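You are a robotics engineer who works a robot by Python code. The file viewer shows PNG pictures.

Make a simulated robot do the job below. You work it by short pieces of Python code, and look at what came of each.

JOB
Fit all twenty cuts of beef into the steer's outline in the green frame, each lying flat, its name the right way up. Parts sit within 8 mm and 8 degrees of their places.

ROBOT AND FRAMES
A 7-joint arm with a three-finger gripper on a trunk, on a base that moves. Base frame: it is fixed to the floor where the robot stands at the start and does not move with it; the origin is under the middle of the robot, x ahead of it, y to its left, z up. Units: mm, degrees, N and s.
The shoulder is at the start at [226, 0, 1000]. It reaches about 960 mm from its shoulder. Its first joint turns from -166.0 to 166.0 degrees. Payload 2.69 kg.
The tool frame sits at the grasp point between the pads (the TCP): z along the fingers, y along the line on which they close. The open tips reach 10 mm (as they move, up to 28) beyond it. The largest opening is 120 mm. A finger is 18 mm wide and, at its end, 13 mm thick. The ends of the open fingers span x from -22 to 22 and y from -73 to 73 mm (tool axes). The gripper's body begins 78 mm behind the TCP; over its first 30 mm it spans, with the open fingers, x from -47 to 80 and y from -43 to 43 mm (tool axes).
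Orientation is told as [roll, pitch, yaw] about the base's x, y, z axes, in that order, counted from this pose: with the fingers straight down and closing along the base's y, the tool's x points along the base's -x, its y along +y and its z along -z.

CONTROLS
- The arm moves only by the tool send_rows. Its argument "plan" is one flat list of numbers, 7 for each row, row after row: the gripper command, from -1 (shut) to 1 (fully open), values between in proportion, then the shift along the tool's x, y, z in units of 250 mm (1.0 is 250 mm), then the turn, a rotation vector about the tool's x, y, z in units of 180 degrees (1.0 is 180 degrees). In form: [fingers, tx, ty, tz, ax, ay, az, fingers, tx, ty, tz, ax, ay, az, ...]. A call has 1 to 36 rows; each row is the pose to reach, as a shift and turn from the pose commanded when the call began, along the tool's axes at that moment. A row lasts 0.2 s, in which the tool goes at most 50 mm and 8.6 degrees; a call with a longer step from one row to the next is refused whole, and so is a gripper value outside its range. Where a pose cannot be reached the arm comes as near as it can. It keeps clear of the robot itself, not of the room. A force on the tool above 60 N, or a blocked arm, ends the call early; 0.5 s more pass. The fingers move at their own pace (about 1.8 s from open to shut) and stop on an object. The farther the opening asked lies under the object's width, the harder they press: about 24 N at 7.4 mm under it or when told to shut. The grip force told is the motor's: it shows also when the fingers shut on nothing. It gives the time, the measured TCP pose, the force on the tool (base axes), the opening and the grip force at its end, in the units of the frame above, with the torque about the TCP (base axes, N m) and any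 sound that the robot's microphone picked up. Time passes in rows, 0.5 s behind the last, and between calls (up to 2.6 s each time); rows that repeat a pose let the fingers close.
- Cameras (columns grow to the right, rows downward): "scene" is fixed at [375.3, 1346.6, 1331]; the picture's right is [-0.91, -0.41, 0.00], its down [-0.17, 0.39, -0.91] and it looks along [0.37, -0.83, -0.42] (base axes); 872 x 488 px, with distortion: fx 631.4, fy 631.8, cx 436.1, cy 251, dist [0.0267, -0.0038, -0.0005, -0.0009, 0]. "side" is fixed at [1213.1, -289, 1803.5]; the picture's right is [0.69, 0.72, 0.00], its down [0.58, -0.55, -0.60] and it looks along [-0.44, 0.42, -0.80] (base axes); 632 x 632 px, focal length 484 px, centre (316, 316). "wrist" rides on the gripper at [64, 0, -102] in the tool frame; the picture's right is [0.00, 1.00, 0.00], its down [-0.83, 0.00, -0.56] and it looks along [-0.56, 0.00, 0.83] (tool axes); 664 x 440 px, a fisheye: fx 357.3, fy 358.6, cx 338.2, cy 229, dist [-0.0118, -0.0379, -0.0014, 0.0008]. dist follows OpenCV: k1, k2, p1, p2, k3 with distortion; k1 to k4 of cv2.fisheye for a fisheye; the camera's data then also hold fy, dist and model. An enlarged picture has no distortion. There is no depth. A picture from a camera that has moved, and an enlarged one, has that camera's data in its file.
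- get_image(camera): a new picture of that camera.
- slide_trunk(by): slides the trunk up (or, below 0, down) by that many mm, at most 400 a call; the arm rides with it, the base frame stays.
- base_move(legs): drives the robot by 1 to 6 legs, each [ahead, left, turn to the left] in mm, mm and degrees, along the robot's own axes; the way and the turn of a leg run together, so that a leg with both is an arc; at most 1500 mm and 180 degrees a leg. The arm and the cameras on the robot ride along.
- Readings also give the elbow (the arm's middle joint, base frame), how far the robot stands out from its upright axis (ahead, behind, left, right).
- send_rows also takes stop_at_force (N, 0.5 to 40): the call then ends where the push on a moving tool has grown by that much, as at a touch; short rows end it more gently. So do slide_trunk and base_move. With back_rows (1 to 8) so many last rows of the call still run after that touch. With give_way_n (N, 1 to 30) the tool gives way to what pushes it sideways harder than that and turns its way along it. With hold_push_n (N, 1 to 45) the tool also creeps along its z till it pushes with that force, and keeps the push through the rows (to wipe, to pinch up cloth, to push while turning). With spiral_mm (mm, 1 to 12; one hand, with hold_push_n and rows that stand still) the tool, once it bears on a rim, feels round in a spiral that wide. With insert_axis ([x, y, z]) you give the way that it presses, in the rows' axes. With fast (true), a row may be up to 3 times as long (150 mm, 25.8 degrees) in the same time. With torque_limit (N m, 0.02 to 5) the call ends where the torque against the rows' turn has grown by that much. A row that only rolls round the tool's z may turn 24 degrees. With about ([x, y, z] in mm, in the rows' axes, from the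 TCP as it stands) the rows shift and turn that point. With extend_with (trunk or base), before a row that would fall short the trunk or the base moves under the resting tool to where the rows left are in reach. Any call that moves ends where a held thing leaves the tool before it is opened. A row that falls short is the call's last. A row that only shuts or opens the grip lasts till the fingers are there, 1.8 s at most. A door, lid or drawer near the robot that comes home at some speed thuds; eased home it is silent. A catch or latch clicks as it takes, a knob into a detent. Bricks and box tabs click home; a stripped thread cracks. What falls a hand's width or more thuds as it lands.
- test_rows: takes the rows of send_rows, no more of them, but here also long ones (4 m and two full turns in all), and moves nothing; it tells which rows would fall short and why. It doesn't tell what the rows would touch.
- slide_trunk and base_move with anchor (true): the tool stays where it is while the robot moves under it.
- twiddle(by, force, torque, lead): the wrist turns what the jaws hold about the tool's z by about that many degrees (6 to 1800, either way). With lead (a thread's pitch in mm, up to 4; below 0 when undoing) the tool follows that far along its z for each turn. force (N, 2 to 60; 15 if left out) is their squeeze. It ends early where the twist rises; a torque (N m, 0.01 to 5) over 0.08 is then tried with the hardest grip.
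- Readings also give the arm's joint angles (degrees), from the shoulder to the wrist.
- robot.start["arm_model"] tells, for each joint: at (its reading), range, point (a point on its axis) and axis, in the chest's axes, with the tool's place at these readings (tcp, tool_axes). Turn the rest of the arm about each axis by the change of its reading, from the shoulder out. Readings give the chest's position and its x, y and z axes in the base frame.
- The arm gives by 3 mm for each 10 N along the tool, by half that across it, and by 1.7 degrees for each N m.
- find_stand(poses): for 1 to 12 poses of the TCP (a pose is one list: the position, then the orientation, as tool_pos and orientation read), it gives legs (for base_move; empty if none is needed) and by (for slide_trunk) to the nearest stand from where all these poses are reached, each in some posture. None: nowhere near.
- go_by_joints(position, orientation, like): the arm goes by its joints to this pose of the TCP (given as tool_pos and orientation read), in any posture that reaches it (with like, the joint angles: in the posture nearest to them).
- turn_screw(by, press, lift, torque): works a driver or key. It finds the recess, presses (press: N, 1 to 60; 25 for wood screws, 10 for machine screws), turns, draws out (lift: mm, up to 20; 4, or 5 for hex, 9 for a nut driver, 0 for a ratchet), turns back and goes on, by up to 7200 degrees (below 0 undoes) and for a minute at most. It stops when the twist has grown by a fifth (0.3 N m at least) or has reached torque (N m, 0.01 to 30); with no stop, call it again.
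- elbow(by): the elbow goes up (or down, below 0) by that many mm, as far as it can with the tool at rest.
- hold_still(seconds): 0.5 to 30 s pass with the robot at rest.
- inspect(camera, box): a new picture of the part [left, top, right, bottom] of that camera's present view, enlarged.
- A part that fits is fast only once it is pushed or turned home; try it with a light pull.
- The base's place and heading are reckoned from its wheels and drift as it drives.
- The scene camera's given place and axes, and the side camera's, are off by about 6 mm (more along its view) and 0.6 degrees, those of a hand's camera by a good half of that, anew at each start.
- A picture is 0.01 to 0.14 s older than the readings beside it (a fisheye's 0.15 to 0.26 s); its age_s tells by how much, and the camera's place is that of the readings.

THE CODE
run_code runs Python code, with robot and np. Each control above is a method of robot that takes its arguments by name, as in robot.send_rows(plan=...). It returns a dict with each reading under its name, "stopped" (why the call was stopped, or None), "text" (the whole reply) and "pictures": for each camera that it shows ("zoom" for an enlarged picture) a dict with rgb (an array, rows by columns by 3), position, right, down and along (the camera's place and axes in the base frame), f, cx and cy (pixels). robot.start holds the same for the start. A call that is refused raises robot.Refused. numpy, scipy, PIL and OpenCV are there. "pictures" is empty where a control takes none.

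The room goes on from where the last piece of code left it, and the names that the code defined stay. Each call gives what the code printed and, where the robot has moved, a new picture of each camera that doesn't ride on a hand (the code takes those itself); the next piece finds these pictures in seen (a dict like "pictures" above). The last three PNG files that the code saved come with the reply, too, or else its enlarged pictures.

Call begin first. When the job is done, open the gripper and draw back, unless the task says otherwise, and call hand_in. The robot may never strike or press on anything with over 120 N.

Request:
begin()

```text
The code runs in /workdir/runs/start0.
t: 0.0
tool_pos: [431.5, -240.0, 1016.8]
orientation: [0.0, 0.0, -0.1]
ft_force: [0.0, -0.3, -0.1]
wrist_torque: [0.02, 0.01, 0.01]
width: 120.0
gripper_force: 0.0
joint angles: [110.7, 99.6, -51.2, 123.3, 122.0, -115.1, 23.3]
elbow: [128.2, -337.0, 1081.5]
trunk travel left (down, up): [-577.0, 36.0]
robot x, y, heading: [-3.0, 0.1, -0.0]
stands out: [480.0, 306.0, 306.0, 411.0]
chest position: [126.0, -0.2, 1000.2]
chest axes: [[1.0, 0.0, 0.0], [0.0, 1.0, 0.0], [0.0, 0.0, 1.0]]
at 0 s; pictures: scene, side
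```

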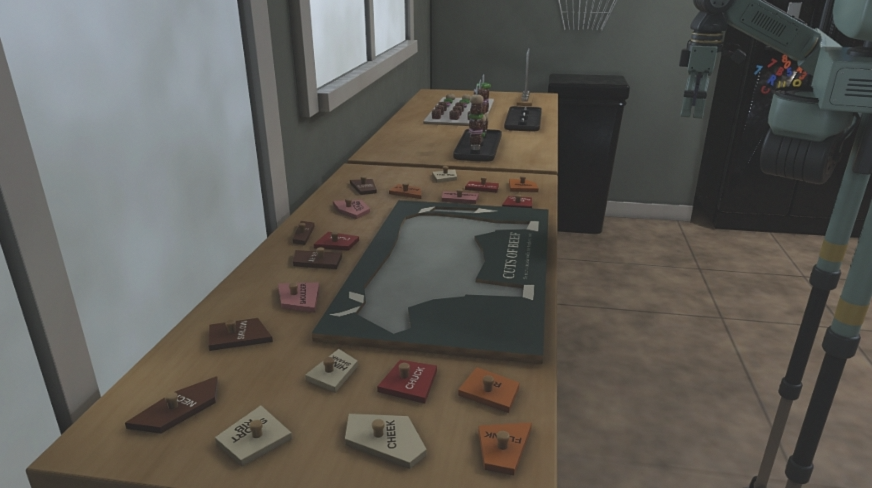

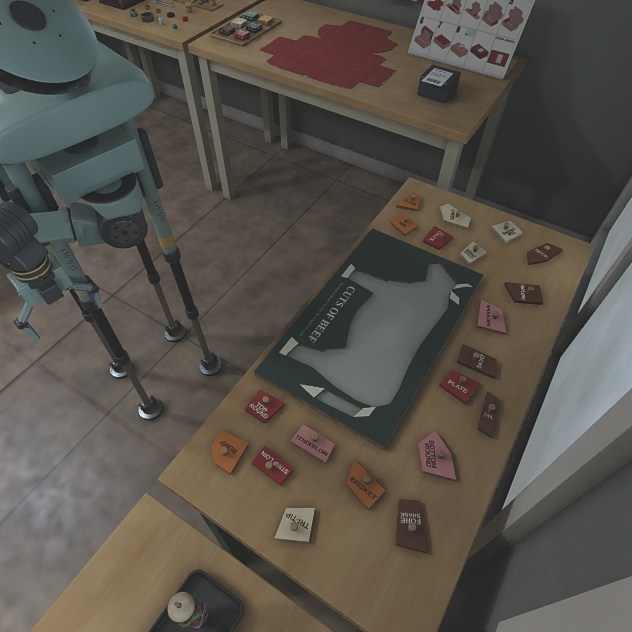

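```python
print({k:(v if k!='pictures' else None) for k,v in robot.start.items()})
from PIL import Image
import cv2
r=robot.inspect(camera='side',box=[240,210,500,470])
print(r.keys())
z=r['pictures']['zoom']; print({k:v for k,v in z.items() if k!='rgb'}, z['rgb'].shape)
Image.fromarray(z['rgb']).save('z1.png')
r=robot.get_image(camera='wrist')
print(r['text'])
z=r['pictures']['wrist']; print({k:v for k,v in z.items() if k!='rgb'}, z['rgb'].shape)
Image.fromarray(z['rgb']).save('w.png')
```

```text
{'stopped': None, 'text': 't: 0.0\ntool_pos: [431.5, -240.0, 1016.8]\norientation: [0.0, 0.0, -0.1]\nft_force: [0.0, -0.3, -0.1]\nwrist_torque: [0.02, 0.01, 0.01]\nwidth: 120.0\ngripper_force: 0.0\njoint angles: [110.7, 99.6, -51.2, 123.3, 122.0, -115.1, 23.3]\nelbow: [128.2, -337.0, 1081.5]\ntrunk travel left (down, up): [-577.0, 36.0]\nrobot x, y, heading: [-3.0, 0.1, -0.0]\nstands out: [480.0, 306.0, 306.0, 411.0]\nchest position: [126.0, -0.2, 1000.2]\nchest axes: [[1.0, 0.0, 0.0], [0.0, 1.0, 0.0], [0.0, 0.0, 1.0]]', 't': 0.0, 'tool_pos': [431.5, -240.0, 1016.8], 'orientation': [0.0, 0.0, -0.1], 'ft_force': [0.0, -0.3, -0.1], 'wrist_torque': [0.02, 0.01, 0.01], 'width': 120.0, 'gripper_force': 0.0, 'joint angles': [110.7, 99.6, -51.2, 123.3, 122.0, -115.1, 23.3], 'elbow': [128.2, -337.0, 1081.5], 'trunk travel left (down, up)': [-577.0, 36.0], 'robot x, y, heading': [-3.0, 0.1, -0.0], 'stands out': [480.0, 306.0, 306.0, 411.0], 'chest position': [126.0, -0.2, 1000.2], 'chest axes': [[1.0, 0.0, 0.0], [0.0, 1.0, 0.0], [0.0, 0.0, 1.0]], 'pictures': None, 'arm_model': {'at': [110.72, 99.64, -51.23, 123.32, 121.98, -115.07, 23.35], 'range': [[-164.0, 164.0], [-66.0, 124.0], [-147.0, 147.0], [2.0, 147.0], [-164.0, 164.0], [-115.0, 115.0], [-172.0, 172.0]], 'point': [[100.0, 0.0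, 100.0], [100.0, 0.0, 0.0], [62.3, -99.6, 18.1], [1.4, -338.2, 82.1], [101.8, -327.6, 147.8], [305.5, -240.0, 251.6], [305.5, -239.9, 181.6]], 'axis': [[0.0, 0.0, -1.0], [-0.9353, 0.3539, 0.0], [-0.3489, -0.9221, 0.1674], [-0.5395, 0.3437, 0.7686], [0.8319, 0.358, 0.4239], [0.3955, -0.9184, -0.0006], [-0.0001, 0.0006, -1.0]], 'slides': [False, False, False, False, False, False, False], 'tcp': [305.5, -239.8, 16.2], 'tool_axes': [[-1.0, 0.0008, 0.0001], [0.0008, 1.0, 0.0006], [-0.0001, 0.0006, -1.0]]}}
dict_keys(['stopped', 'text', '2.43 times; it has an f, cx and cy of its own', 'pictures'])
{'position': array([1213.1, -289. , 1803.5]), 'right': array([0.6914, 0.7225, 0.    ]), 'down': array([ 0.5759, -0.5511, -0.6039]), 'along': array([-0.4363,  0.4175, -0.7971]), 'f': 1176.7, 'cx': 184.7, 'cy': 257.7, 'age_s': 0.069} (632, 632, 3)
taken
{'position': array([ 366.9, -239.3, 1119.1]), 'right': array([-4.2e-03,  1.0e+00,  2.0e-04]), 'down': array([0.8314, 0.0034, 0.5557]), 'along': array([ 0.5557,  0.0026, -0.8314]), 'f': 357.3, 'cx': 338.2, 'cy': 229.0, 'fy': 358.6, 'dist': array([-0.0118, -0.0379, -0.0014,  0.0008]), 'model': 'fisheye', 'age_s': 0.189} (440, 664, 3)
at 0 s; pictures: z1.png, w.png
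```

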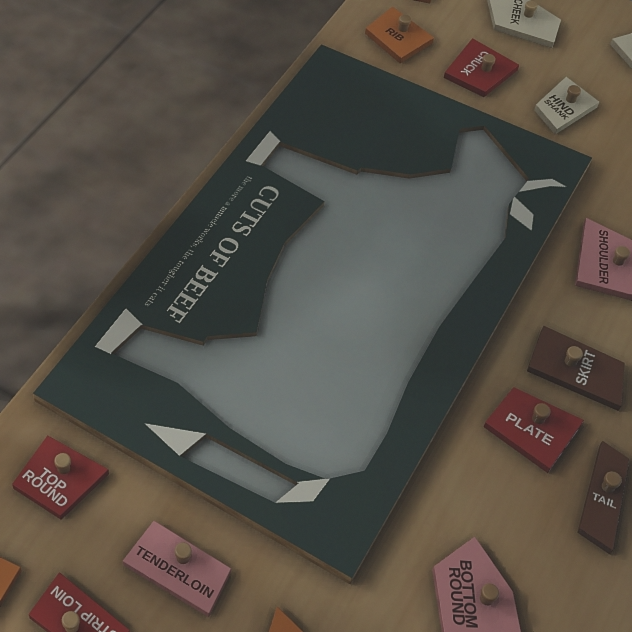

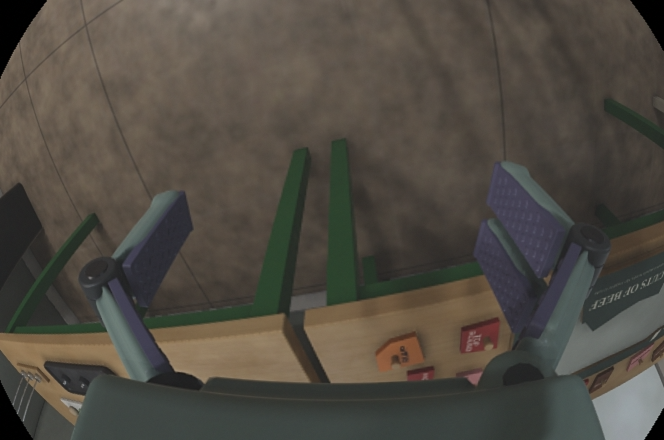

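```python
import numpy as np, cv2
from PIL import Image, ImageDraw
from scipy.spatial.transform import Rotation as Rot
def camR(c): return np.array([c['right'],c['down'],c['along']],float)
def rays(c,uv):
    uv=np.array(uv,float).reshape(-1,1,2)
    K=np.array([[c['f'],0,c['cx']],[0,c.get('fy',c['f']),c['cy']],[0,0,1]])
    if c.get('model')=='fisheye': n=cv2.fisheye.undistortPoints(uv,K,np.array(c['dist'],float))
    elif 'dist' in c: n=cv2.undistortPoints(uv,K,np.array(c['dist'],float))
    else: n=(uv-[c['cx'],c['cy']])/[K[0,0],K[1,1]]
    n=n.reshape(-1,2); d=np.c_[n,np.ones(len(n))]@camR(c)
    return d/np.linalg.norm(d,axis=1)[:,None]
def proj(c,P):
    P=np.array(P,float).reshape(-1,3); q=(P-c['position'])@camR(c).T
    fx=c['f'];fy=c.get('fy',fx)
    if c.get('model')=='fisheye':
        r=np.hypot(q[:,0],q[:,1])+1e-12; th=np.arctan2(r,q[:,2]); k=c['dist']
        td=th*(1+k[0]*th**2+k[1]*th**4+k[2]*th**6+k[3]*th**8)
        td=np.where(th>1.3,10,td)
        x=q[:,0]/r*td;y=q[:,1]/r*td
    else:
        x=q[:,0]/q[:,2];y=q[:,1]/q[:,2]
        if 'dist' in c:
            k1,k2,p1,p2,k3=c['dist'];r2=x*x+y*y;s=1+k1*r2+k2*r2**2+k3*r2**3
            x,y=x*s+2*p1*x*y+p2*(r2+2*x*x),y*s+p1*(r2+2*y*y)+2*p2*x*y
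    return np.c_[fx*x+c['cx'],fy*y+c['cy']]
def onplane(c,uv,z):
    d=rays(c,uv);t=(z-c['position'][2])/d[:,2];return c['position']+d*t[:,None]
def tri(obs):
    A=np.zeros((3,3));b=np.zeros(3)
    for c,uv in obs:
        d=rays(c,uv)[0];M=np.eye(3)-np.outer(d,d);A+=M;b+=M@c['position']
    P=np.linalg.solve(A,b)
    return P,[np.linalg.norm(np.cross(P-c['position'],rays(c,uv)[0])) for c,uv in obs]
S0=robot.start['pictures']; print({k:{a:b for a,b in v.items() if a!='rgb'} for k,v in S0.items()})
for a,b in [((373,229),(543,357)),((483,275),(314,337)),((387,445),(398,201)),((254,370),(549,209))]:
    print(tri([(S0['side'],a),(S0['scene'],b)]))
print(onplane(S0['side'],[(410,177),(590,243),(159,480),(430,632)],750))
```

```text
{'scene': {'position': array([ 375.3, 1346.6, 1331. ]), 'right': array([-0.9127, -0.4086,  0.    ]), 'down': array([-0.1729,  0.3861, -0.9061]), 'along': array([ 0.3703, -0.827 , -0.4231]), 'f': 631.4, 'cx': 436.1, 'cy': 251.0, 'fy': 631.8, 'dist': array([ 0.0267, -0.0038, -0.0005, -0.0009,  0.    ]), 'model': 'radial', 'age_s': 0.097}, 'wrist': {'position': array([ 366.9, -239.3, 1119.1]), 'right': array([-4.2e-03,  1.0e+00,  2.0e-04]), 'down': array([0.8314, 0.0034, 0.5557]), 'along': array([ 0.5557,  0.0026, -0.8314]), 'f': 357.3, 'cx': 338.2, 'cy': 229.0, 'fy': 358.6, 'dist': array([-0.0118, -0.0379, -0.0014,  0.0008]), 'model': 'fisheye', 'age_s': 0.189}, 'side': {'position': array([1213.1, -289. , 1803.5]), 'right': array([0.6914, 0.7225, 0.    ]), 'down': array([ 0.5759, -0.5511, -0.6039]), 'along': array([-0.4363,  0.4175, -0.7971]), 'f': 484.1, 'cx': 316.0, 'cy': 316.0, 'age_s': 0.069}}
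(array([547.05424038, 584.47370726, 803.69511244]), [np.float64(0.4369490205700682), np.float64(0.4369490205699689)])
(array([882.2623908 , 670.81097284, 800.51933801]), [np.float64(0.8640210924525287), np.float64(0.864021092452208)])
(array([1026.98860477,  104.00129325,  807.23034718]), [np.float64(2.9016986859825145), np.float64(2.901698685982475)])
(array([687.086574  ,  14.47918336, 810.22077831]), [np.float64(3.054596237173686), np.float64(3.054596237173656)])
[[ 423.6001813   920.45082098  750.        ]
 [1016.41933662 1068.15370136  750.        ]
 [ 723.59351628 -292.69582071  750.        ]
 [1303.69047454  -87.45665963  750.        ]]
at 0 s; pictures: none, as the robot has not moved
```

```python
import time, pickle
t0=time.time()
tiles=[]
for (x,y) in [(370,170),(460,190),(490,220),(310,230),(400,260),(470,280),(240,300),(330,330),(420,340),(190,380),(280,400),(370,410),(430,380),(200,430),(260,470),(350,470),(330,250),(270,270)]:
    r=robot.inspect(camera='side',box=[x,y,x+116,y+116]); tiles.append(r['pictures']['zoom'])
print(time.time()-t0)
# table frame: u along puzzle right, v along puzzle up
ang=np.radians(14.5)
def mkframe(o,ang): return dict(o=np.array(o,float),u=np.array([np.sin(ang),-np.cos(ang),0]),v=np.array([np.cos(ang),np.sin(ang),0]))
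TF=mkframe([547,584.5,0],ang)
def uv2w(uv,z,F=None):
    F=F or TF; uv=np.array(uv,float).reshape(-1,2); P=F['o']+uv[:,:1]*F['u']+uv[:,1:]*F['v']; P[:,2]=z; return P
def w2uv(P,F=None):
    F=F or TF; P=np.array(P,float).reshape(-1,3)-F['o']; return np.c_[P@F['u'],P@F['v']]
def ortho(cams,u0,u1,v0,v1,z,s=1.0,F=None):
    us=np.arange(u0,u1,1/s)+0.5/s;vs=np.arange(v1,v0,-1/s)-0.5/s
    U,V=np.meshgrid(us,vs);P=uv2w(np.c_[U.ravel(),V.ravel()],z,F)
    out=np.zeros(U.shape+(3,),np.uint8);best=np.full(U.shape,-1e9)
    for c in cams:
        p=proj(c,P).reshape(U.shape+(2,)).astype(np.float32);h,w=c['rgb'].shape[:2]
        m=np.minimum(np.minimum(p[...,0],w-1-p[...,0]),np.minimum(p[...,1],h-1-p[...,1]))
        sc=np.where(m>0,m+c['f']*10,-1e10)
        im=cv2.remap(c['rgb'],p[...,0],p[...,1],cv2.INTER_CUBIC)
        k=sc>best;out[k]=im[k];best[k]=sc[k]
    return out
def gam(im,g=0.7,k=1.3): return np.clip(((im/255.)**g)*255*k,0,255).astype(np.uint8)
im=ortho(tiles+[S0['side']],-320,920,-40,600,802,1.3)
Image.fromarray(gam(im,0.8)).save('mos.png')
```

```text
14.369347333908081
at 0 s; pictures: mos.png
```

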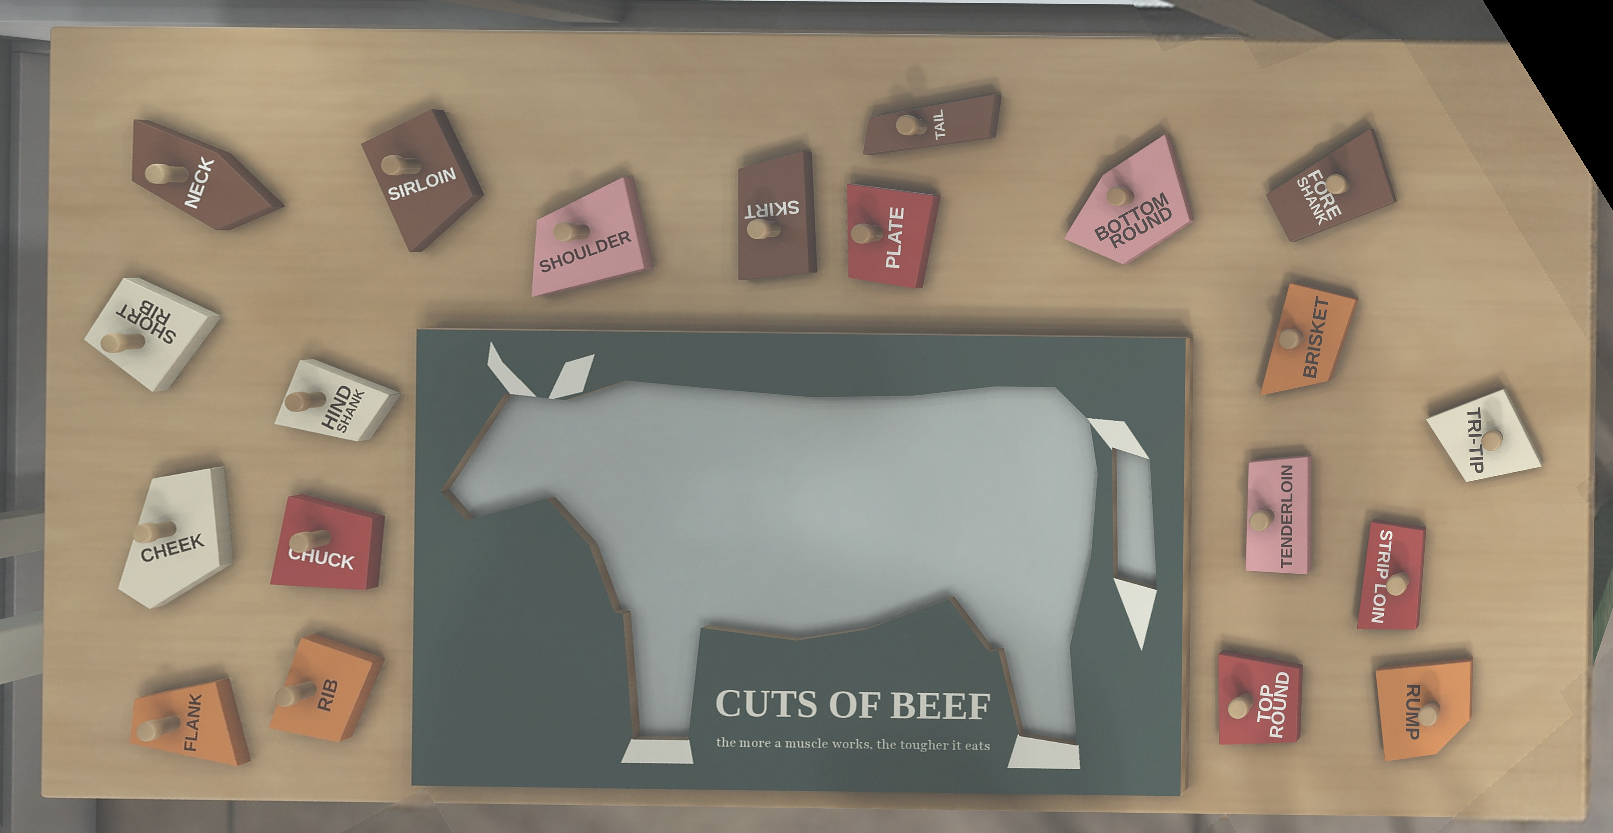

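```python
r=robot.base_move(legs=[[0,0,13.8],[270,141,0]])
print(r['text'])
```

```text
t: 3.2
tool_pos: [704.8, 62.5, 1017.0]
orientation: [0.0, 0.0, 13.3]
ft_force: [0.9, 0.3, 1.0]
wrist_torque: [-0.01, 0.04, -0.02]
width: 120.0
gripper_force: 0.1
joint angles: [110.7, 99.6, -51.2, 123.3, 122.0, -115.1, 23.3]
elbow: [428.4, -103.8, 1082.4]
trunk travel left (down, up): [-577.0, 36.0]
robot x, y, heading: [228.6, 194.4, 13.3]
stands out: [480.0, 306.0, 306.0, 411.0]
chest position: [352.1, 225.5, 999.3]
chest axes: [[0.973, 0.2309, -0.0003], [-0.2309, 0.973, -0.0001], [0.0002, 0.0002, 1.0]]
at 3 s; pictures: scene, side
```

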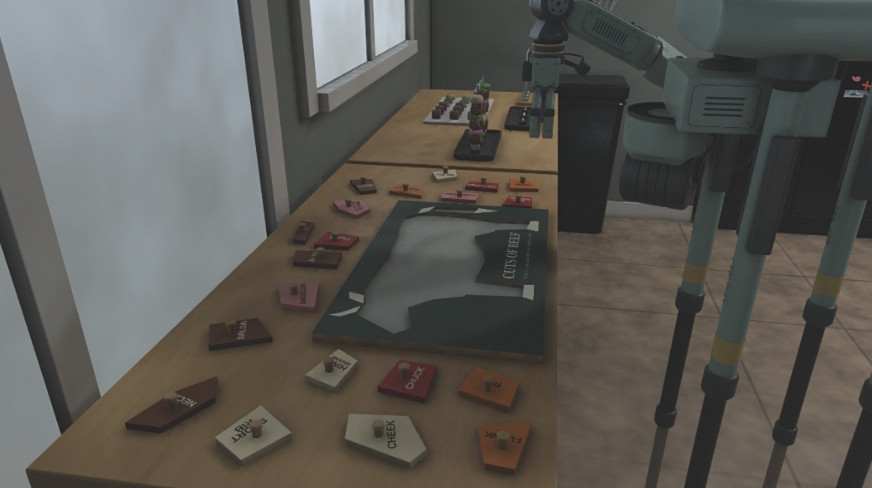

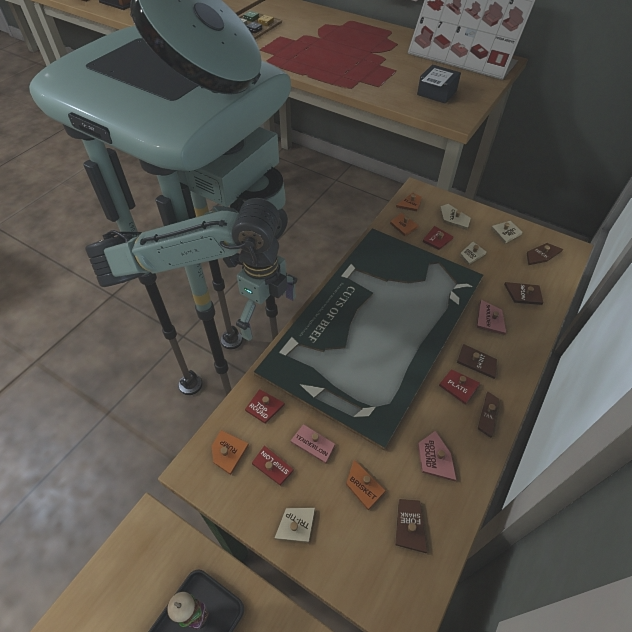

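```python
R0=np.diag([-1.,1,-1])
def o2R(o): return Rot.from_euler('xyz',o,degrees=True).as_matrix()@R0
def R2o(R): return Rot.from_matrix(R@R0).as_euler('xyz',degrees=True)
ST={'r':r,'grip':1.0}
def upd(r):
    if 'tool_pos' in r: ST['r']=r
    return r
def pose(): return np.array(ST['r']['tool_pos'],float),o2R(ST['r']['orientation'])
def brief(r=None):
    r=r or ST['r']; return f"t={r['t']} pos={r['tool_pos']} o={r['orientation']} F={r['ft_force']} w={r['width']} gf={r['gripper_force']} q={r['joint angles']} elb={r['elbow']} stop={r['stopped']}"
def mkrows(p,R,grip,step=45,astep=7.5,hold=0,nmin=1):
    p0,Rc=pose(); d=Rc.T@(np.array(p,float)-p0); rv=Rot.from_matrix(Rc.T@R).as_rotvec(degrees=True)
    n=max(nmin,int(np.ceil(np.linalg.norm(d)/step)),int(np.ceil(np.linalg.norm(rv)/astep)))
    fr=[(i+1)/n for i in range(n)]
    if n>=3:
        w=np.r_[0.35,0.7,np.ones(n-1),0.7,0.35]; fr=list(np.cumsum(w)/w.sum())
    fr+= [1.0]*hold
    return [[grip,*(d*f/250),*(rv*f/180)] for f in fr]
def goto(p,o,grip=None,step=45,astep=7.5,hold=0,nmin=1,**kw):
    if grip is None: grip=ST['grip']
    ST['grip']=grip
    R=o2R(o) if np.ndim(o)==1 else o
    for it in range(4):
        rows=mkrows(p,R,grip,step,astep,hold,nmin)
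        more=len(rows)>36
        r=upd(robot.send_rows(plan=[float(x) for row in rows[:36] for x in row],**kw))
        if r['stopped'] or not more: break
    if r['stopped']: print('STOPPED',r['stopped'])
    return r
def wrist():
    return robot.get_image(camera='wrist')['pictures']['wrist']
def save(im,n): Image.fromarray(im).save(n)
TF=mkframe([547,584.5,0],np.radians(13.8))
p=uv2w([300,60],1000)[0]
rows=mkrows(p,o2R([0,0,13.8]),1.0)
print(robot.test_rows(plan=[float(x) for row in rows for x in row])['text'])
r=goto(p,[0,0,13.8]);print(r['text'])
c=wrist(); save(c['rgb'],'w.png')
```

```text
every row is in reach
t: 5.3
tool_pos: [675.5, 309.9, 999.5]
orientation: [-0.1, 0.1, 13.7]
ft_force: [0.2, 0.3, 0.0]
wrist_torque: [0.01, 0.0, -0.02]
width: 120.0
gripper_force: 0.0
joint angles: [80.2, 113.2, -49.1, 136.5, 135.7, -97.6, 67.9]
elbow: [602.0, -34.7, 1165.4]
joints allow a turn about the tool's z of: [0.0, -250.0]
trunk travel left (down, up): [-577.0, 36.0]
robot x, y, heading: [229.0, 194.8, 13.3]
stands out: [509.0, 306.0, 306.0, 380.0]
chest position: [352.4, 225.9, 999.2]
chest axes: [[0.973, 0.2308, -0.0001], [-0.2308, 0.973, -0.0001], [0.0, 0.0001, 1.0]]
at 5 s; pictures: scene, side, w.png
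```

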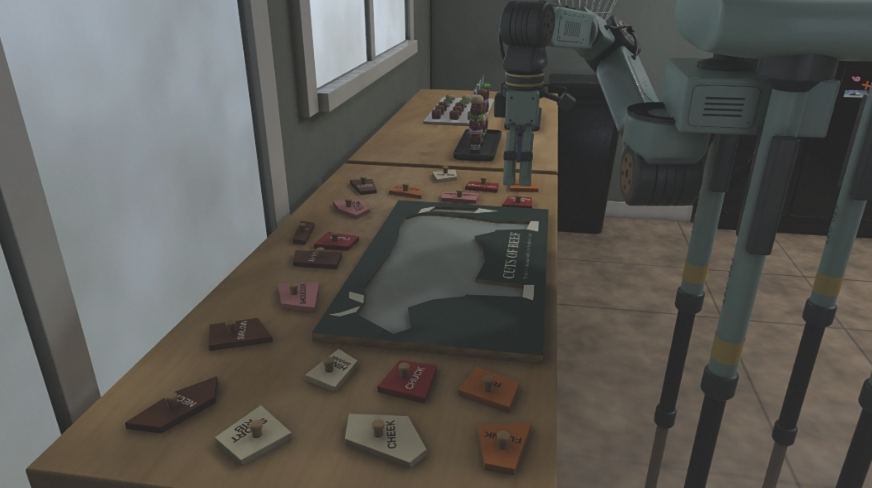

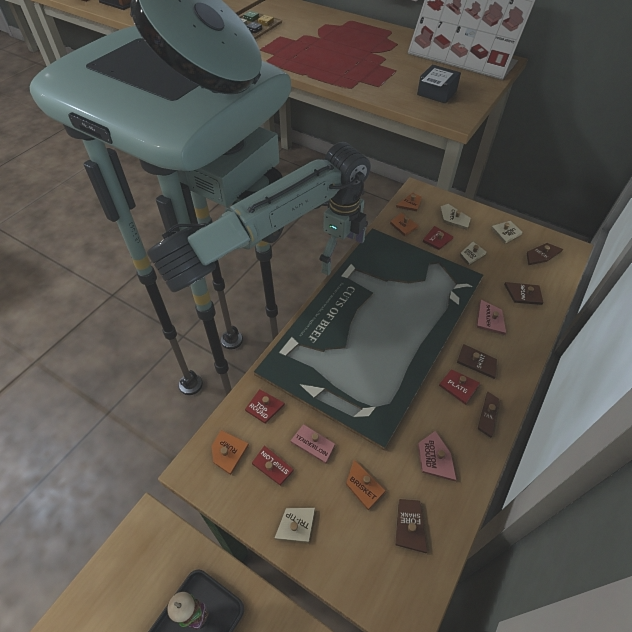

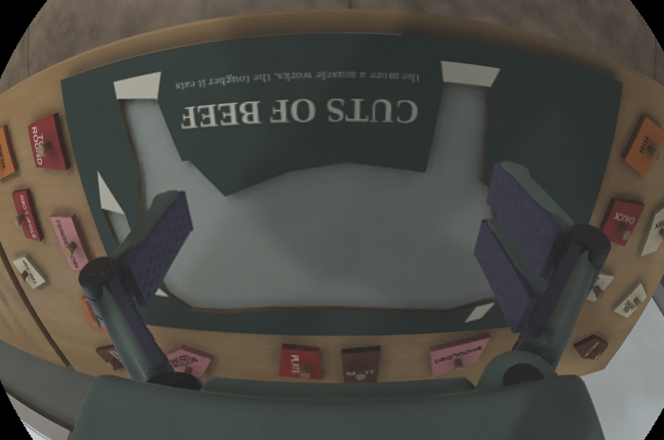

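```python
def zoom(box,cam='wrist'):
    return robot.inspect(camera=cam,box=[int(b) for b in box])['pictures']['zoom']
def meta(c): return {k:v for k,v in c.items() if k!='rgb'}
z=zoom([100,40,300,200]); print(meta(z),z['rgb'].shape); save(z['rgb'],'z1.png')
print(meta(c))
p,R=pose(); print(R.T@(c['position']-p), camR(c)@R)
r=goto(p,R,grip=-0.75,hold=8); print(brief())
c2=wrist(); save(c2['rgb'],'w.png')
z=zoom([480,80,580,200],'scene'); save(z['rgb'],'z2.png')
```

```text
{'position': array([ 614.5,  293.3, 1102.3]), 'right': array([-0.2407,  0.9706, -0.0016]), 'down': array([0.8079, 0.2012, 0.554 ]), 'along': array([ 0.538 ,  0.132 , -0.8325]), 'f': 793.1, 'cx': 749.3, 'cy': 660.3, 'age_s': 0.171} (664, 664, 3)
{'position': array([ 614.5,  293.3, 1102.3]), 'right': array([-0.2407,  0.9706, -0.0016]), 'down': array([0.8079, 0.2012, 0.554 ]), 'along': array([ 0.538 ,  0.132 , -0.8325]), 'f': 357.3, 'cx': 338.2, 'cy': 229.0, 'fy': 358.6, 'dist': array([-0.0118, -0.0379, -0.0014,  0.0008]), 'model': 'fisheye', 'age_s': 0.171}
[  63.37533305   -1.8598129  -102.68645605] [[ 3.97397003e-03  9.99993799e-01 -1.38379424e-04]
 [-8.31598189e-01  3.16469186e-03 -5.55458627e-01]
 [-5.55408204e-01  2.27685621e-03  8.31529189e-01]]
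t=8.5 pos=[677.0, 307.6, 998.7] o=[0.0, 0.1, 13.7] F=[0.4, 0.7, -0.5] w=15.3 gf=0.0 q=[80.3, 112.9, -49.0, 136.5, 135.6, -97.7, 67.7] elb=[601.5, -38.4, 1159.5] stop=None
at 9 s; pictures: scene, side, z1.png, w.png, z2.png
```

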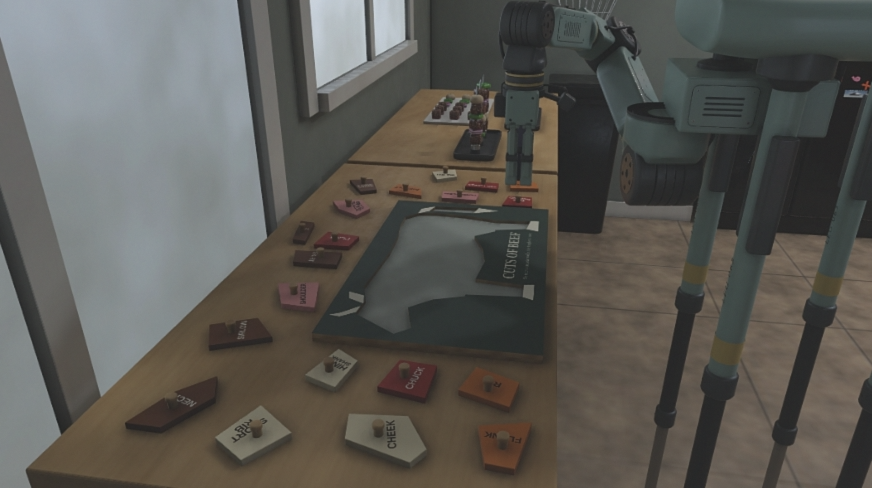

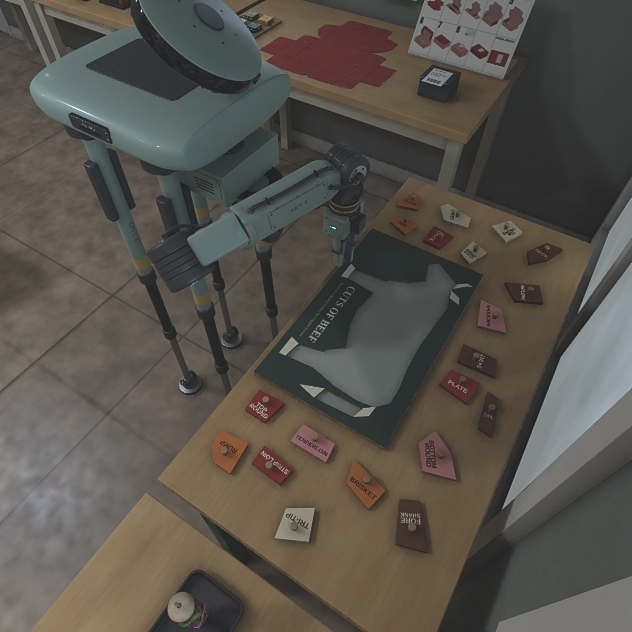

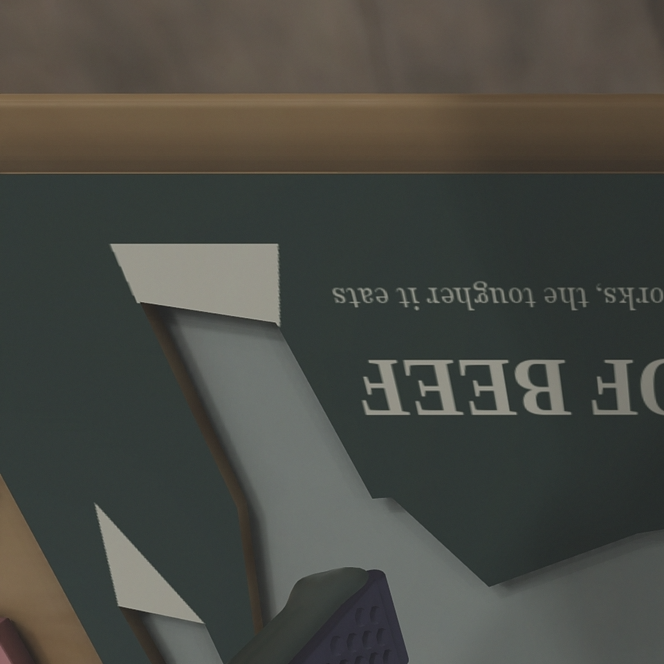

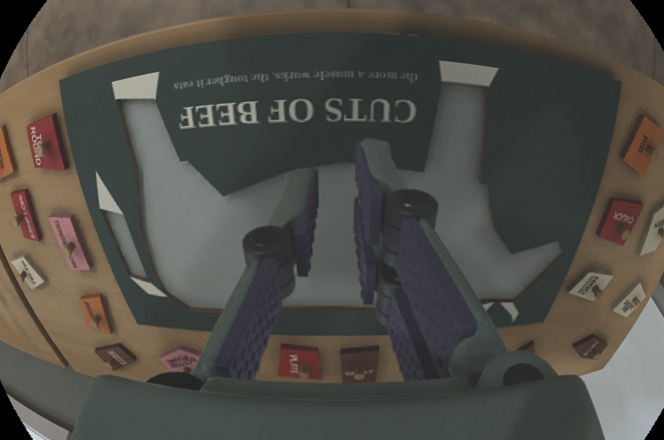

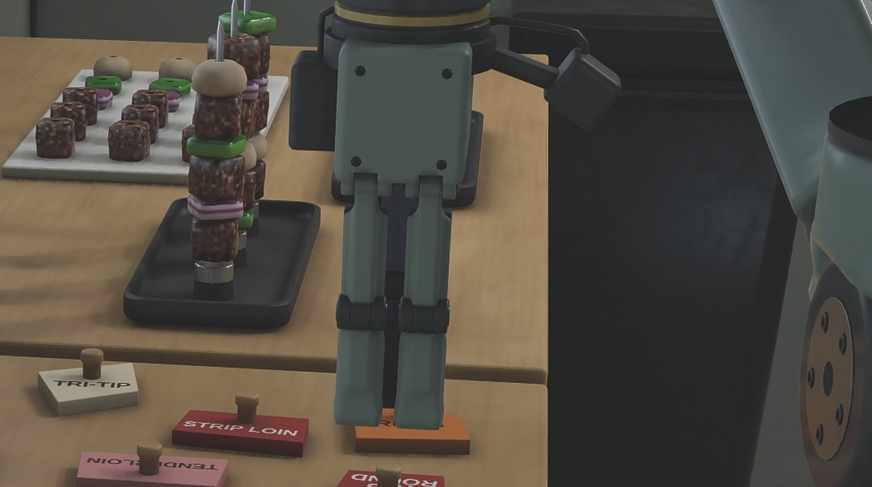

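```python
z=zoom([340,385,440,470],'scene'); save(gam(z['rgb']),'z2.png'); ZS1=z; print(meta(z))
def test(p,o):
    R=o2R(o) if np.ndim(o)==1 else o
    p0,Rc=pose(); d=Rc.T@(np.array(p,float)-p0); rv=Rot.from_matrix(Rc.T@R).as_rotvec(degrees=True)
    n=12
    return robot.test_rows(plan=[float(x) for i in range(n) for x in [1.0,*(d*(i+1)/n/250),*(rv*(i+1)/n/180)]])['text']
for dy in (-120,-90,-45,45,90,170):
    print(dy,test(uv2w([300,100],930)[0],[0,0,13.8+dy]))
```

```text
{'position': array([ 375.3, 1346.6, 1331. ]), 'right': array([-0.9127, -0.4086,  0.    ]), 'down': array([-0.1729,  0.3861, -0.9061]), 'along': array([ 0.3703, -0.827 , -0.4231]), 'f': 3636.8, 'cx': 700.5, 'cy': -770.3, 'age_s': 0.083}
-120 would fall short: row 12 (row 12: the arm would meet the robot's body; short by 7.0 mm and 12.0 degrees; another posture of the arm reaches the last pose; with extend_with the robot looks for a place from which the rows are in reach)
-90 every row is in reach
-45 every row is in reach
45 every row is in reach
90 every row is in reach
170 every row is in reach
at 9 s; pictures: scene, side, z2.png
```

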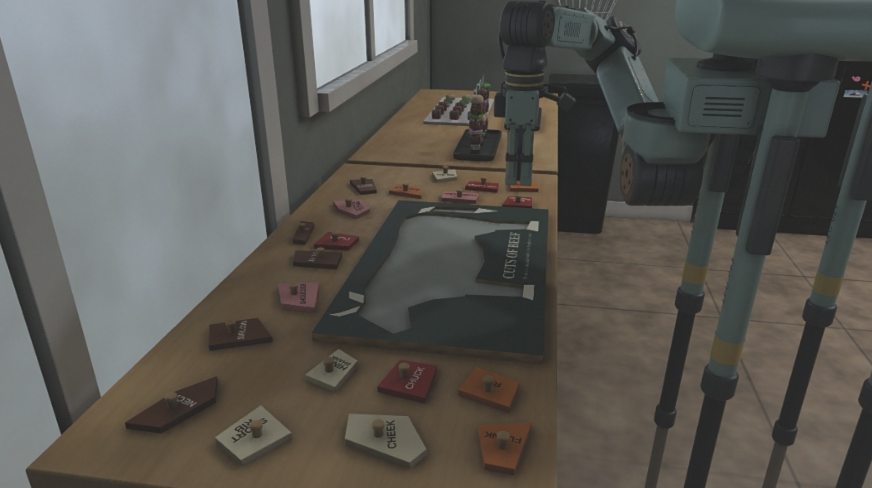

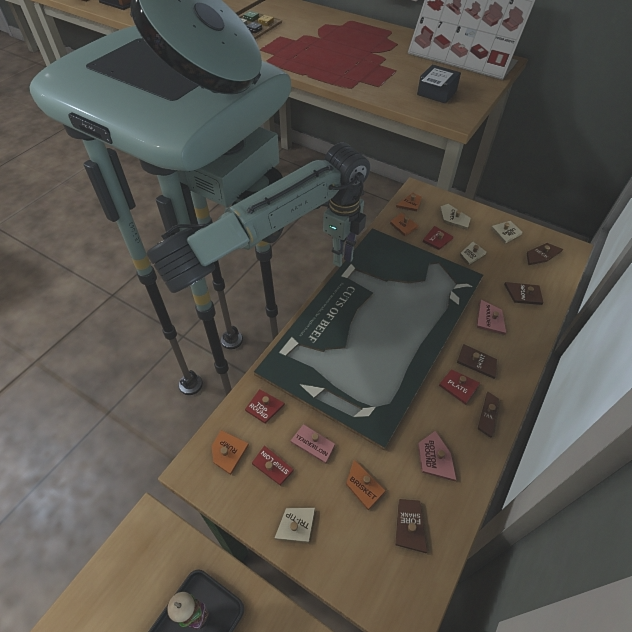

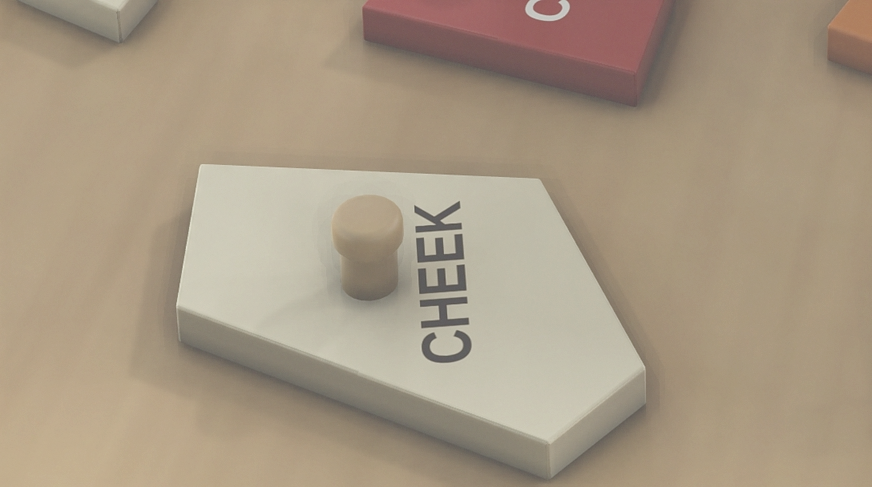

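```python
p,R=pose(); c=wrist()
CT=R.T@(c['position']-p); CR=camR(c)@R; print(CT,CR)
def tiltR(yaw,pitch=0,roll=0): return o2R([roll,pitch,yaw])
def viewpose(T,yaw,dist,pitch=0,roll=0,px=(338,150)):
    R=tiltR(yaw,pitch,roll)
    d=np.array([(px[0]-338)/357,(px[1]-229)/357,1]); d/=np.linalg.norm(d)
    dw=R@(CR.T@d); cam=np.array(T)-dw*dist
    return cam-R@CT,R
def snap(box=(188,20,488,320),full=True):
    out={}
    out['z']=zoom(box)
    if full: out['w']=wrist()
    out['p'],out['R']=pose(); out['q']=ST['r']['joint angles']
    return out
def settle(s=0.5): return upd(robot.hold_still(seconds=s))
CAL=[]
T=uv2w([340,70],805)[0]
goto(uv2w([320,100],950)[0],[0,0,13.8],grip=1.0)
for (dy,dist,pit,rol) in [(0,200,0,0),(0,290,0,0),(0,230,15,0),(-40,220,0,0),(-70,260,0,0),(40,200,0,0),(90,200,0,0),(90,270,12,0),(135,230,0,0),(175,200,0,0),(175,280,0,0),(175,230,10,12),(90,230,0,-15)]:
    p,R=viewpose(T,13.8+dy,dist,pit,rol)
    t=test(p,R)
    if 'every row' not in t: print('skip',dy,dist,t); continue
    goto(p,R,hold=2); settle(); 
    print(dy,dist,p.round(1),brief())
    CAL.append(snap())
save(np.vstack([np.hstack([cv2.resize(s['z']['rgb'],(332,332)) for s in (CAL+CAL)[i:i+4]]) for i in (0,4,8)]),'cal.png')
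```

```text
[ 6.46240145e+01 -3.86335923e-02 -1.03887368e+02] [[ 4.92238130e-03  9.99914207e-01 -9.14089675e-05]
 [-8.32182863e-01  3.99204185e-03 -5.54453277e-01]
 [-5.54451883e-01  2.80876816e-03  8.32233567e-01]]
skip 0 200 would fall short: row 12 (row 12: joint 4 at its end (1 is at the shoulder); short by 5.0 mm and 0.0 degrees; the last pose is in reach with the trunk moved by -50.0 mm; with extend_with the robot looks for a place from which the rows are in reach)
0 290 [657.1 260.9 971.5] t=11.4 pos=[658.0, 260.1, 970.9] o=[-0.2, 0.2, 13.9] F=[0.1, 0.6, 0.1] w=119.9 gf=0.1 q=[89.4, 105.9, -47.5, 143.2, 134.0, -100.0, 63.4] elb=[557.4, -74.5, 1120.6] stop=None
0 230 [706.6 273.2 916.6] t=13.1 pos=[705.9, 274.4, 914.3] o=[0.0, 15.0, 13.7] F=[0.3, 0.9, -0.7] w=119.9 gf=0.1 q=[77.5, 106.3, -70.1, 133.6, 128.4, -99.9, 60.5] elb=[627.0, -46.9, 1110.2] stop=None
-40 220 [682.5 277.3 906.2] t=15.8 pos=[682.5, 277.7, 908.9] o=[0.1, 0.2, -26.1] F=[-0.8, 0.1, 0.4] w=119.9 gf=0.0 q=[87.6, 108.1, -61.5, 146.5, 123.4, -89.4, 102.8] elb=[568.9, -68.0, 1125.5] stop=None
-70 260 [679.4 295.2 943.5] t=18.4 pos=[678.6, 294.3, 943.4] o=[0.2, -0.1, -56.3] F=[-1.1, 0.8, 1.0] w=119.9 gf=0.1 q=[85.1, 111.7, -56.0, 143.2, 129.4, -90.9, 134.8] elb=[580.1, -52.4, 1150.0] stop=None
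40 200 [691.8 264.6 887.6] t=23.2 pos=[693.4, 264.7, 887.5] o=[0.2, 0.3, 53.6] F=[0.5, -0.4, -0.3] w=119.9 gf=0.1 q=[85.1, 98.5, -64.4, 146.6, 116.4, -96.6, 24.6] elb=[590.2, -77.6, 1066.1] stop=None
90 200 [698.2 263.6 887.6] t=26.1 pos=[698.0, 262.4, 886.4] o=[-0.3, -0.1, 104.0] F=[-0.5, -0.7, -0.6] w=119.9 gf=0.0 q=[84.6, 95.8, -64.4, 146.6, 114.6, -98.5, -25.5] elb=[594.0, -81.1, 1052.5] stop=None
90 270 [696.9 269.6 956.5] t=27.6 pos=[695.1, 272.0, 957.9] o=[0.0, 12.3, 103.7] F=[0.3, 0.4, -0.7] w=119.9 gf=0.1 q=[77.4, 111.3, -56.7, 140.9, 124.6, -103.8, -20.0] elb=[620.2, -35.2, 1150.6] stop=None
135 230 [712.1 261.7 915.6] t=30.7 pos=[712.0, 261.9, 915.4] o=[-0.1, -0.1, 149.0] F=[-0.3, -0.6, 0.0] w=119.9 gf=0.1 q=[84.0, 99.4, -62.0, 141.8, 118.1, -99.0, -73.2] elb=[597.3, -74.6, 1078.2] stop=None
175 200 [703.6 272.5 887.6] t=33.5 pos=[704.1, 272.1, 886.4] o=[-0.1, -0.1, -171.3] F=[-0.8, 0.0, -0.2] w=119.9 gf=0.1 q=[82.6, 97.9, -65.5, 144.9, 114.8, -97.1, -109.8] elb=[606.4, -72.9, 1063.9] stop=None
175 280 [732.2 277.1 962.2] t=35.0 pos=[732.6, 276.6, 962.9] o=[-0.1, -0.1, -171.3] F=[0.5, -0.6, -0.2] w=119.9 gf=0.0 q=[79.0, 103.7, -57.6, 133.9, 123.0, -102.1, -112.9] elb=[620.8, -56.2, 1103.8] stop=None
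skip 175 230 would fall short: row 10, 11, 12 (row 10: joint 4 at its end (1 is at the shoulder); short by 3.0 mm and 1.0 degrees; the last pose is in reach with the trunk moved by -50.0 mm; with extend_with the robot looks for a place from which the rows are in reach)
skip 90 230 would fall short: row 8, 9, 10, 11, 12 (row 8: joint 4 at its end (1 is at the shoulder); short by 9.0 mm and 7.0 degrees; the last pose is in reach with the trunk moved by -100.0 mm; with extend_with the robot looks for a place from which the rows are in reach)
at 35 s; pictures: scene, side, cal.png
```

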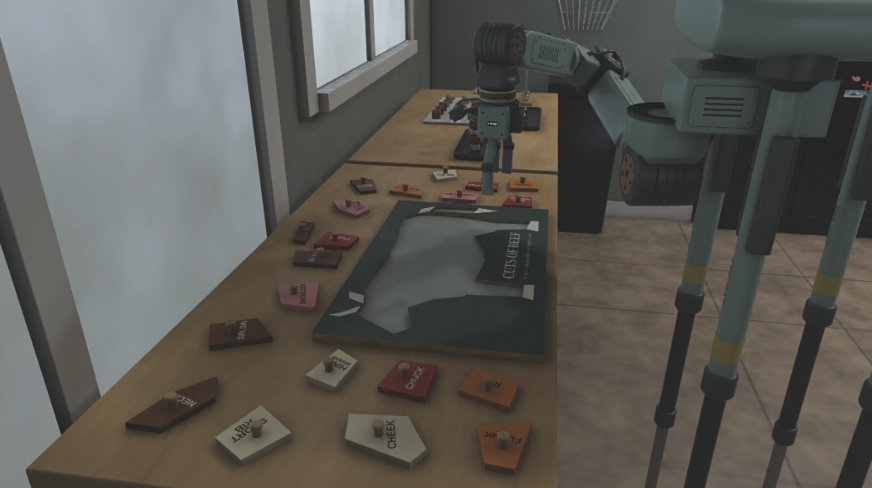

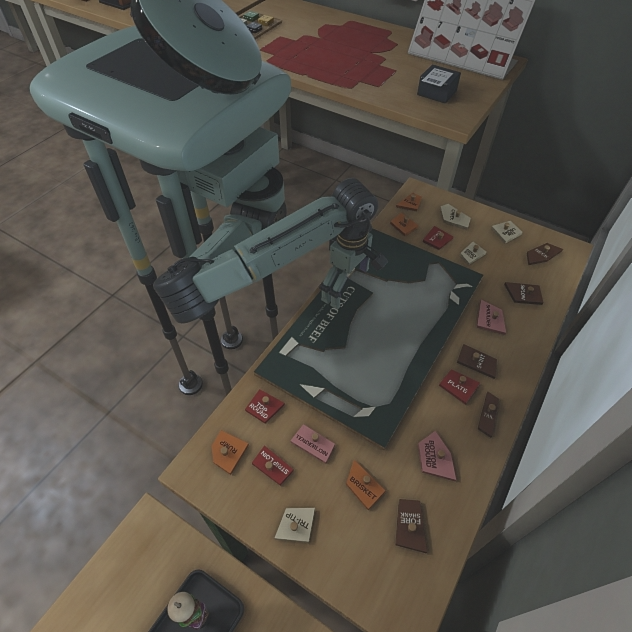

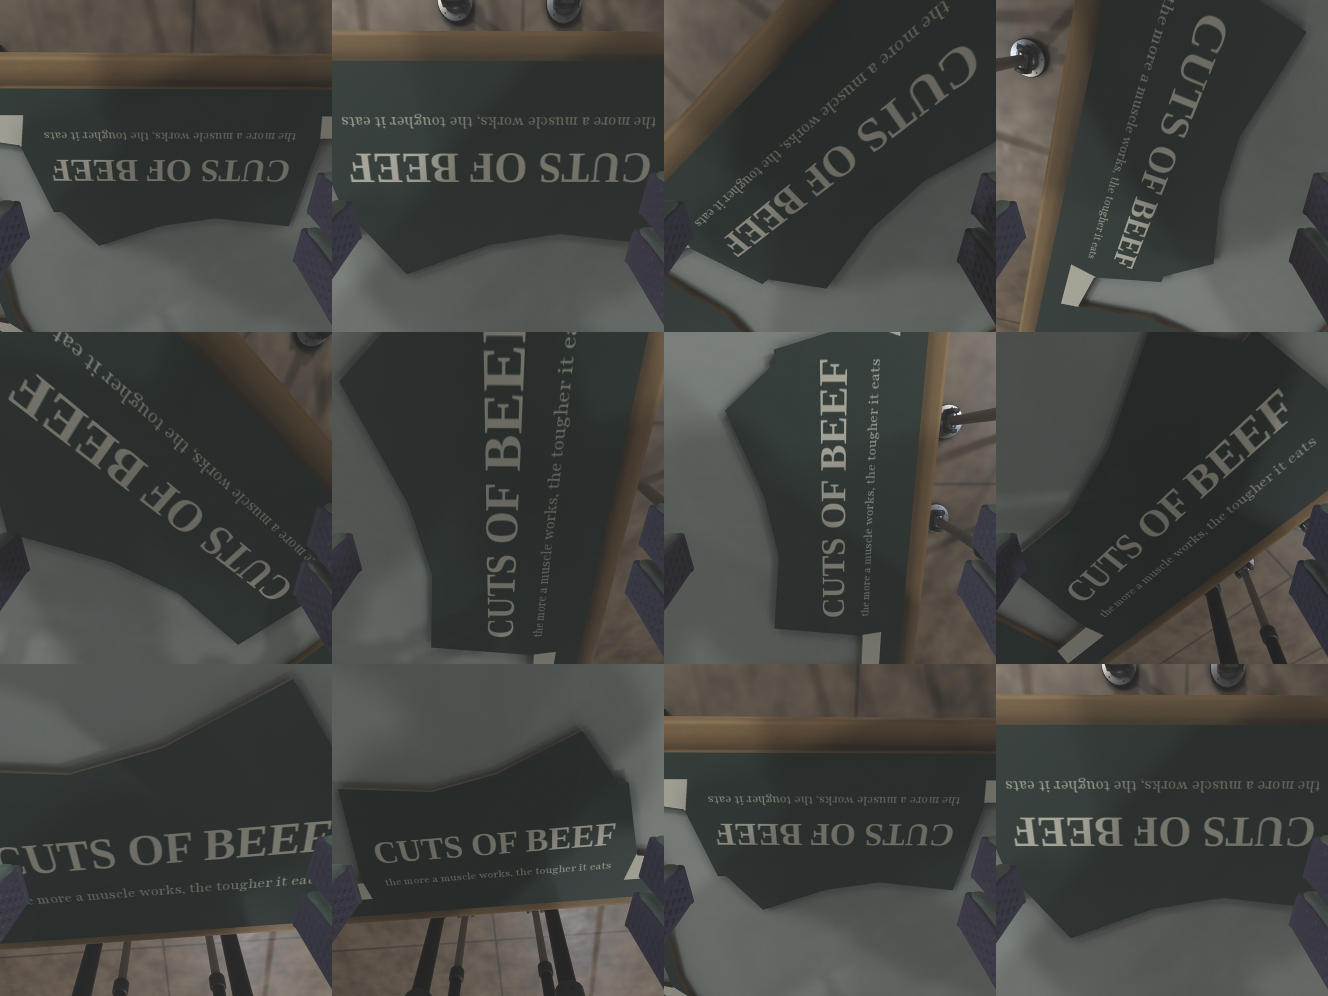

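```python
from scipy.optimize import least_squares
from scipy import ndimage as ndi
def gray(im): return cv2.cvtColor(im,cv2.COLOR_RGB2GRAY).astype(np.float32)
def norm_(g,s=20):
    m=cv2.GaussianBlur(g,(0,0),s); return (g-m)/(m+5)
box=(140,540,-10,150); SC=3
O=[ortho([s['z']],*box,805,SC) for s in CAL]
save(gam(np.vstack([O[0],O[1],O[5],O[9]])),'o.png')
ref=gray(O[0])
mask=np.zeros(ref.shape,np.uint8); mask[int((150-88)*SC):int((150-12)*SC),int(25*SC):int(360*SC)]=255
pts=cv2.goodFeaturesToTrack(cv2.GaussianBlur(ref,(0,0),1.5),120,0.05,14,mask=mask).reshape(-1,2)
print(len(pts))
def px2uv(p,box,SC): return np.c_[box[0]+(p[:,0]+0.5)/SC, box[3]-(p[:,1]+0.5)/SC]
def subpix(res):
    _,mv,_,(x,y)=cv2.minMaxLoc(res)
    if x in(0,res.shape[1]-1) or y in (0,res.shape[0]-1): return None,0
    dx=0.5*(res[y,x-1]-res[y,x+1])/(res[y,x-1]-2*res[y,x]+res[y,x+1]); dy=0.5*(res[y-1,x]-res[y+1,x])/(res[y-1,x]-2*res[y,x]+res[y+1,x])
    return np.array([x+dx,y+dy]),mv
obs=[]
for i,o in enumerate(O):
    g=gray(o)
    t=ref[int(62*SC):int(125*SC),int(130*SC):int(260*SC)]
    res=cv2.matchTemplate(g,t,cv2.TM_CCOEFF_NORMED); l,mv=subpix(res); sh=l-[130*SC,62*SC]
    n=0
    for j,(x,y) in enumerate(pts.astype(int)):
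        h=14;W=8; t=ref[y-h:y+h+1,x-h:x+h+1]; X,Y=int(x+sh[0]),int(y+sh[1])
        if Y-h-W<0 or X-h-W<0: continue
        s=g[Y-h-W:Y+h+W+1,X-h-W:X+h+W+1]
        if s.shape!=(2*(h+W)+1,)*2 or s.min()==0: continue
        l,m=subpix(cv2.matchTemplate(s,t,cv2.TM_CCOEFF_NORMED))
        if m>0.9:
            uv=px2uv(np.array([l+[X-W,Y-W]]),box,SC); obs.append((i,j,proj(CAL[i]['z'],uv2w(uv,805))[0])); n+=1
    print(i,(sh/SC).round(1),round(mv,2),n)
```

```text
109
0 [0. 0.] 1.0 99
1 [-0.5  3.1] 0.96 94
2 [3.5 2.2] 0.95 94
3 [6.8 6.3] 0.94 96
4 [-6.6  1.5] 0.95 88
5 [-10.3   7.4] 0.9 88
6 [-7.4  7.4] 0.95 99
7 [-9.6 12.6] 0.97 98
8 [-3.7 16. ] 0.94 87
9 [-4.2 16.2] 0.96 101
at 35 s; pictures: o.png
```

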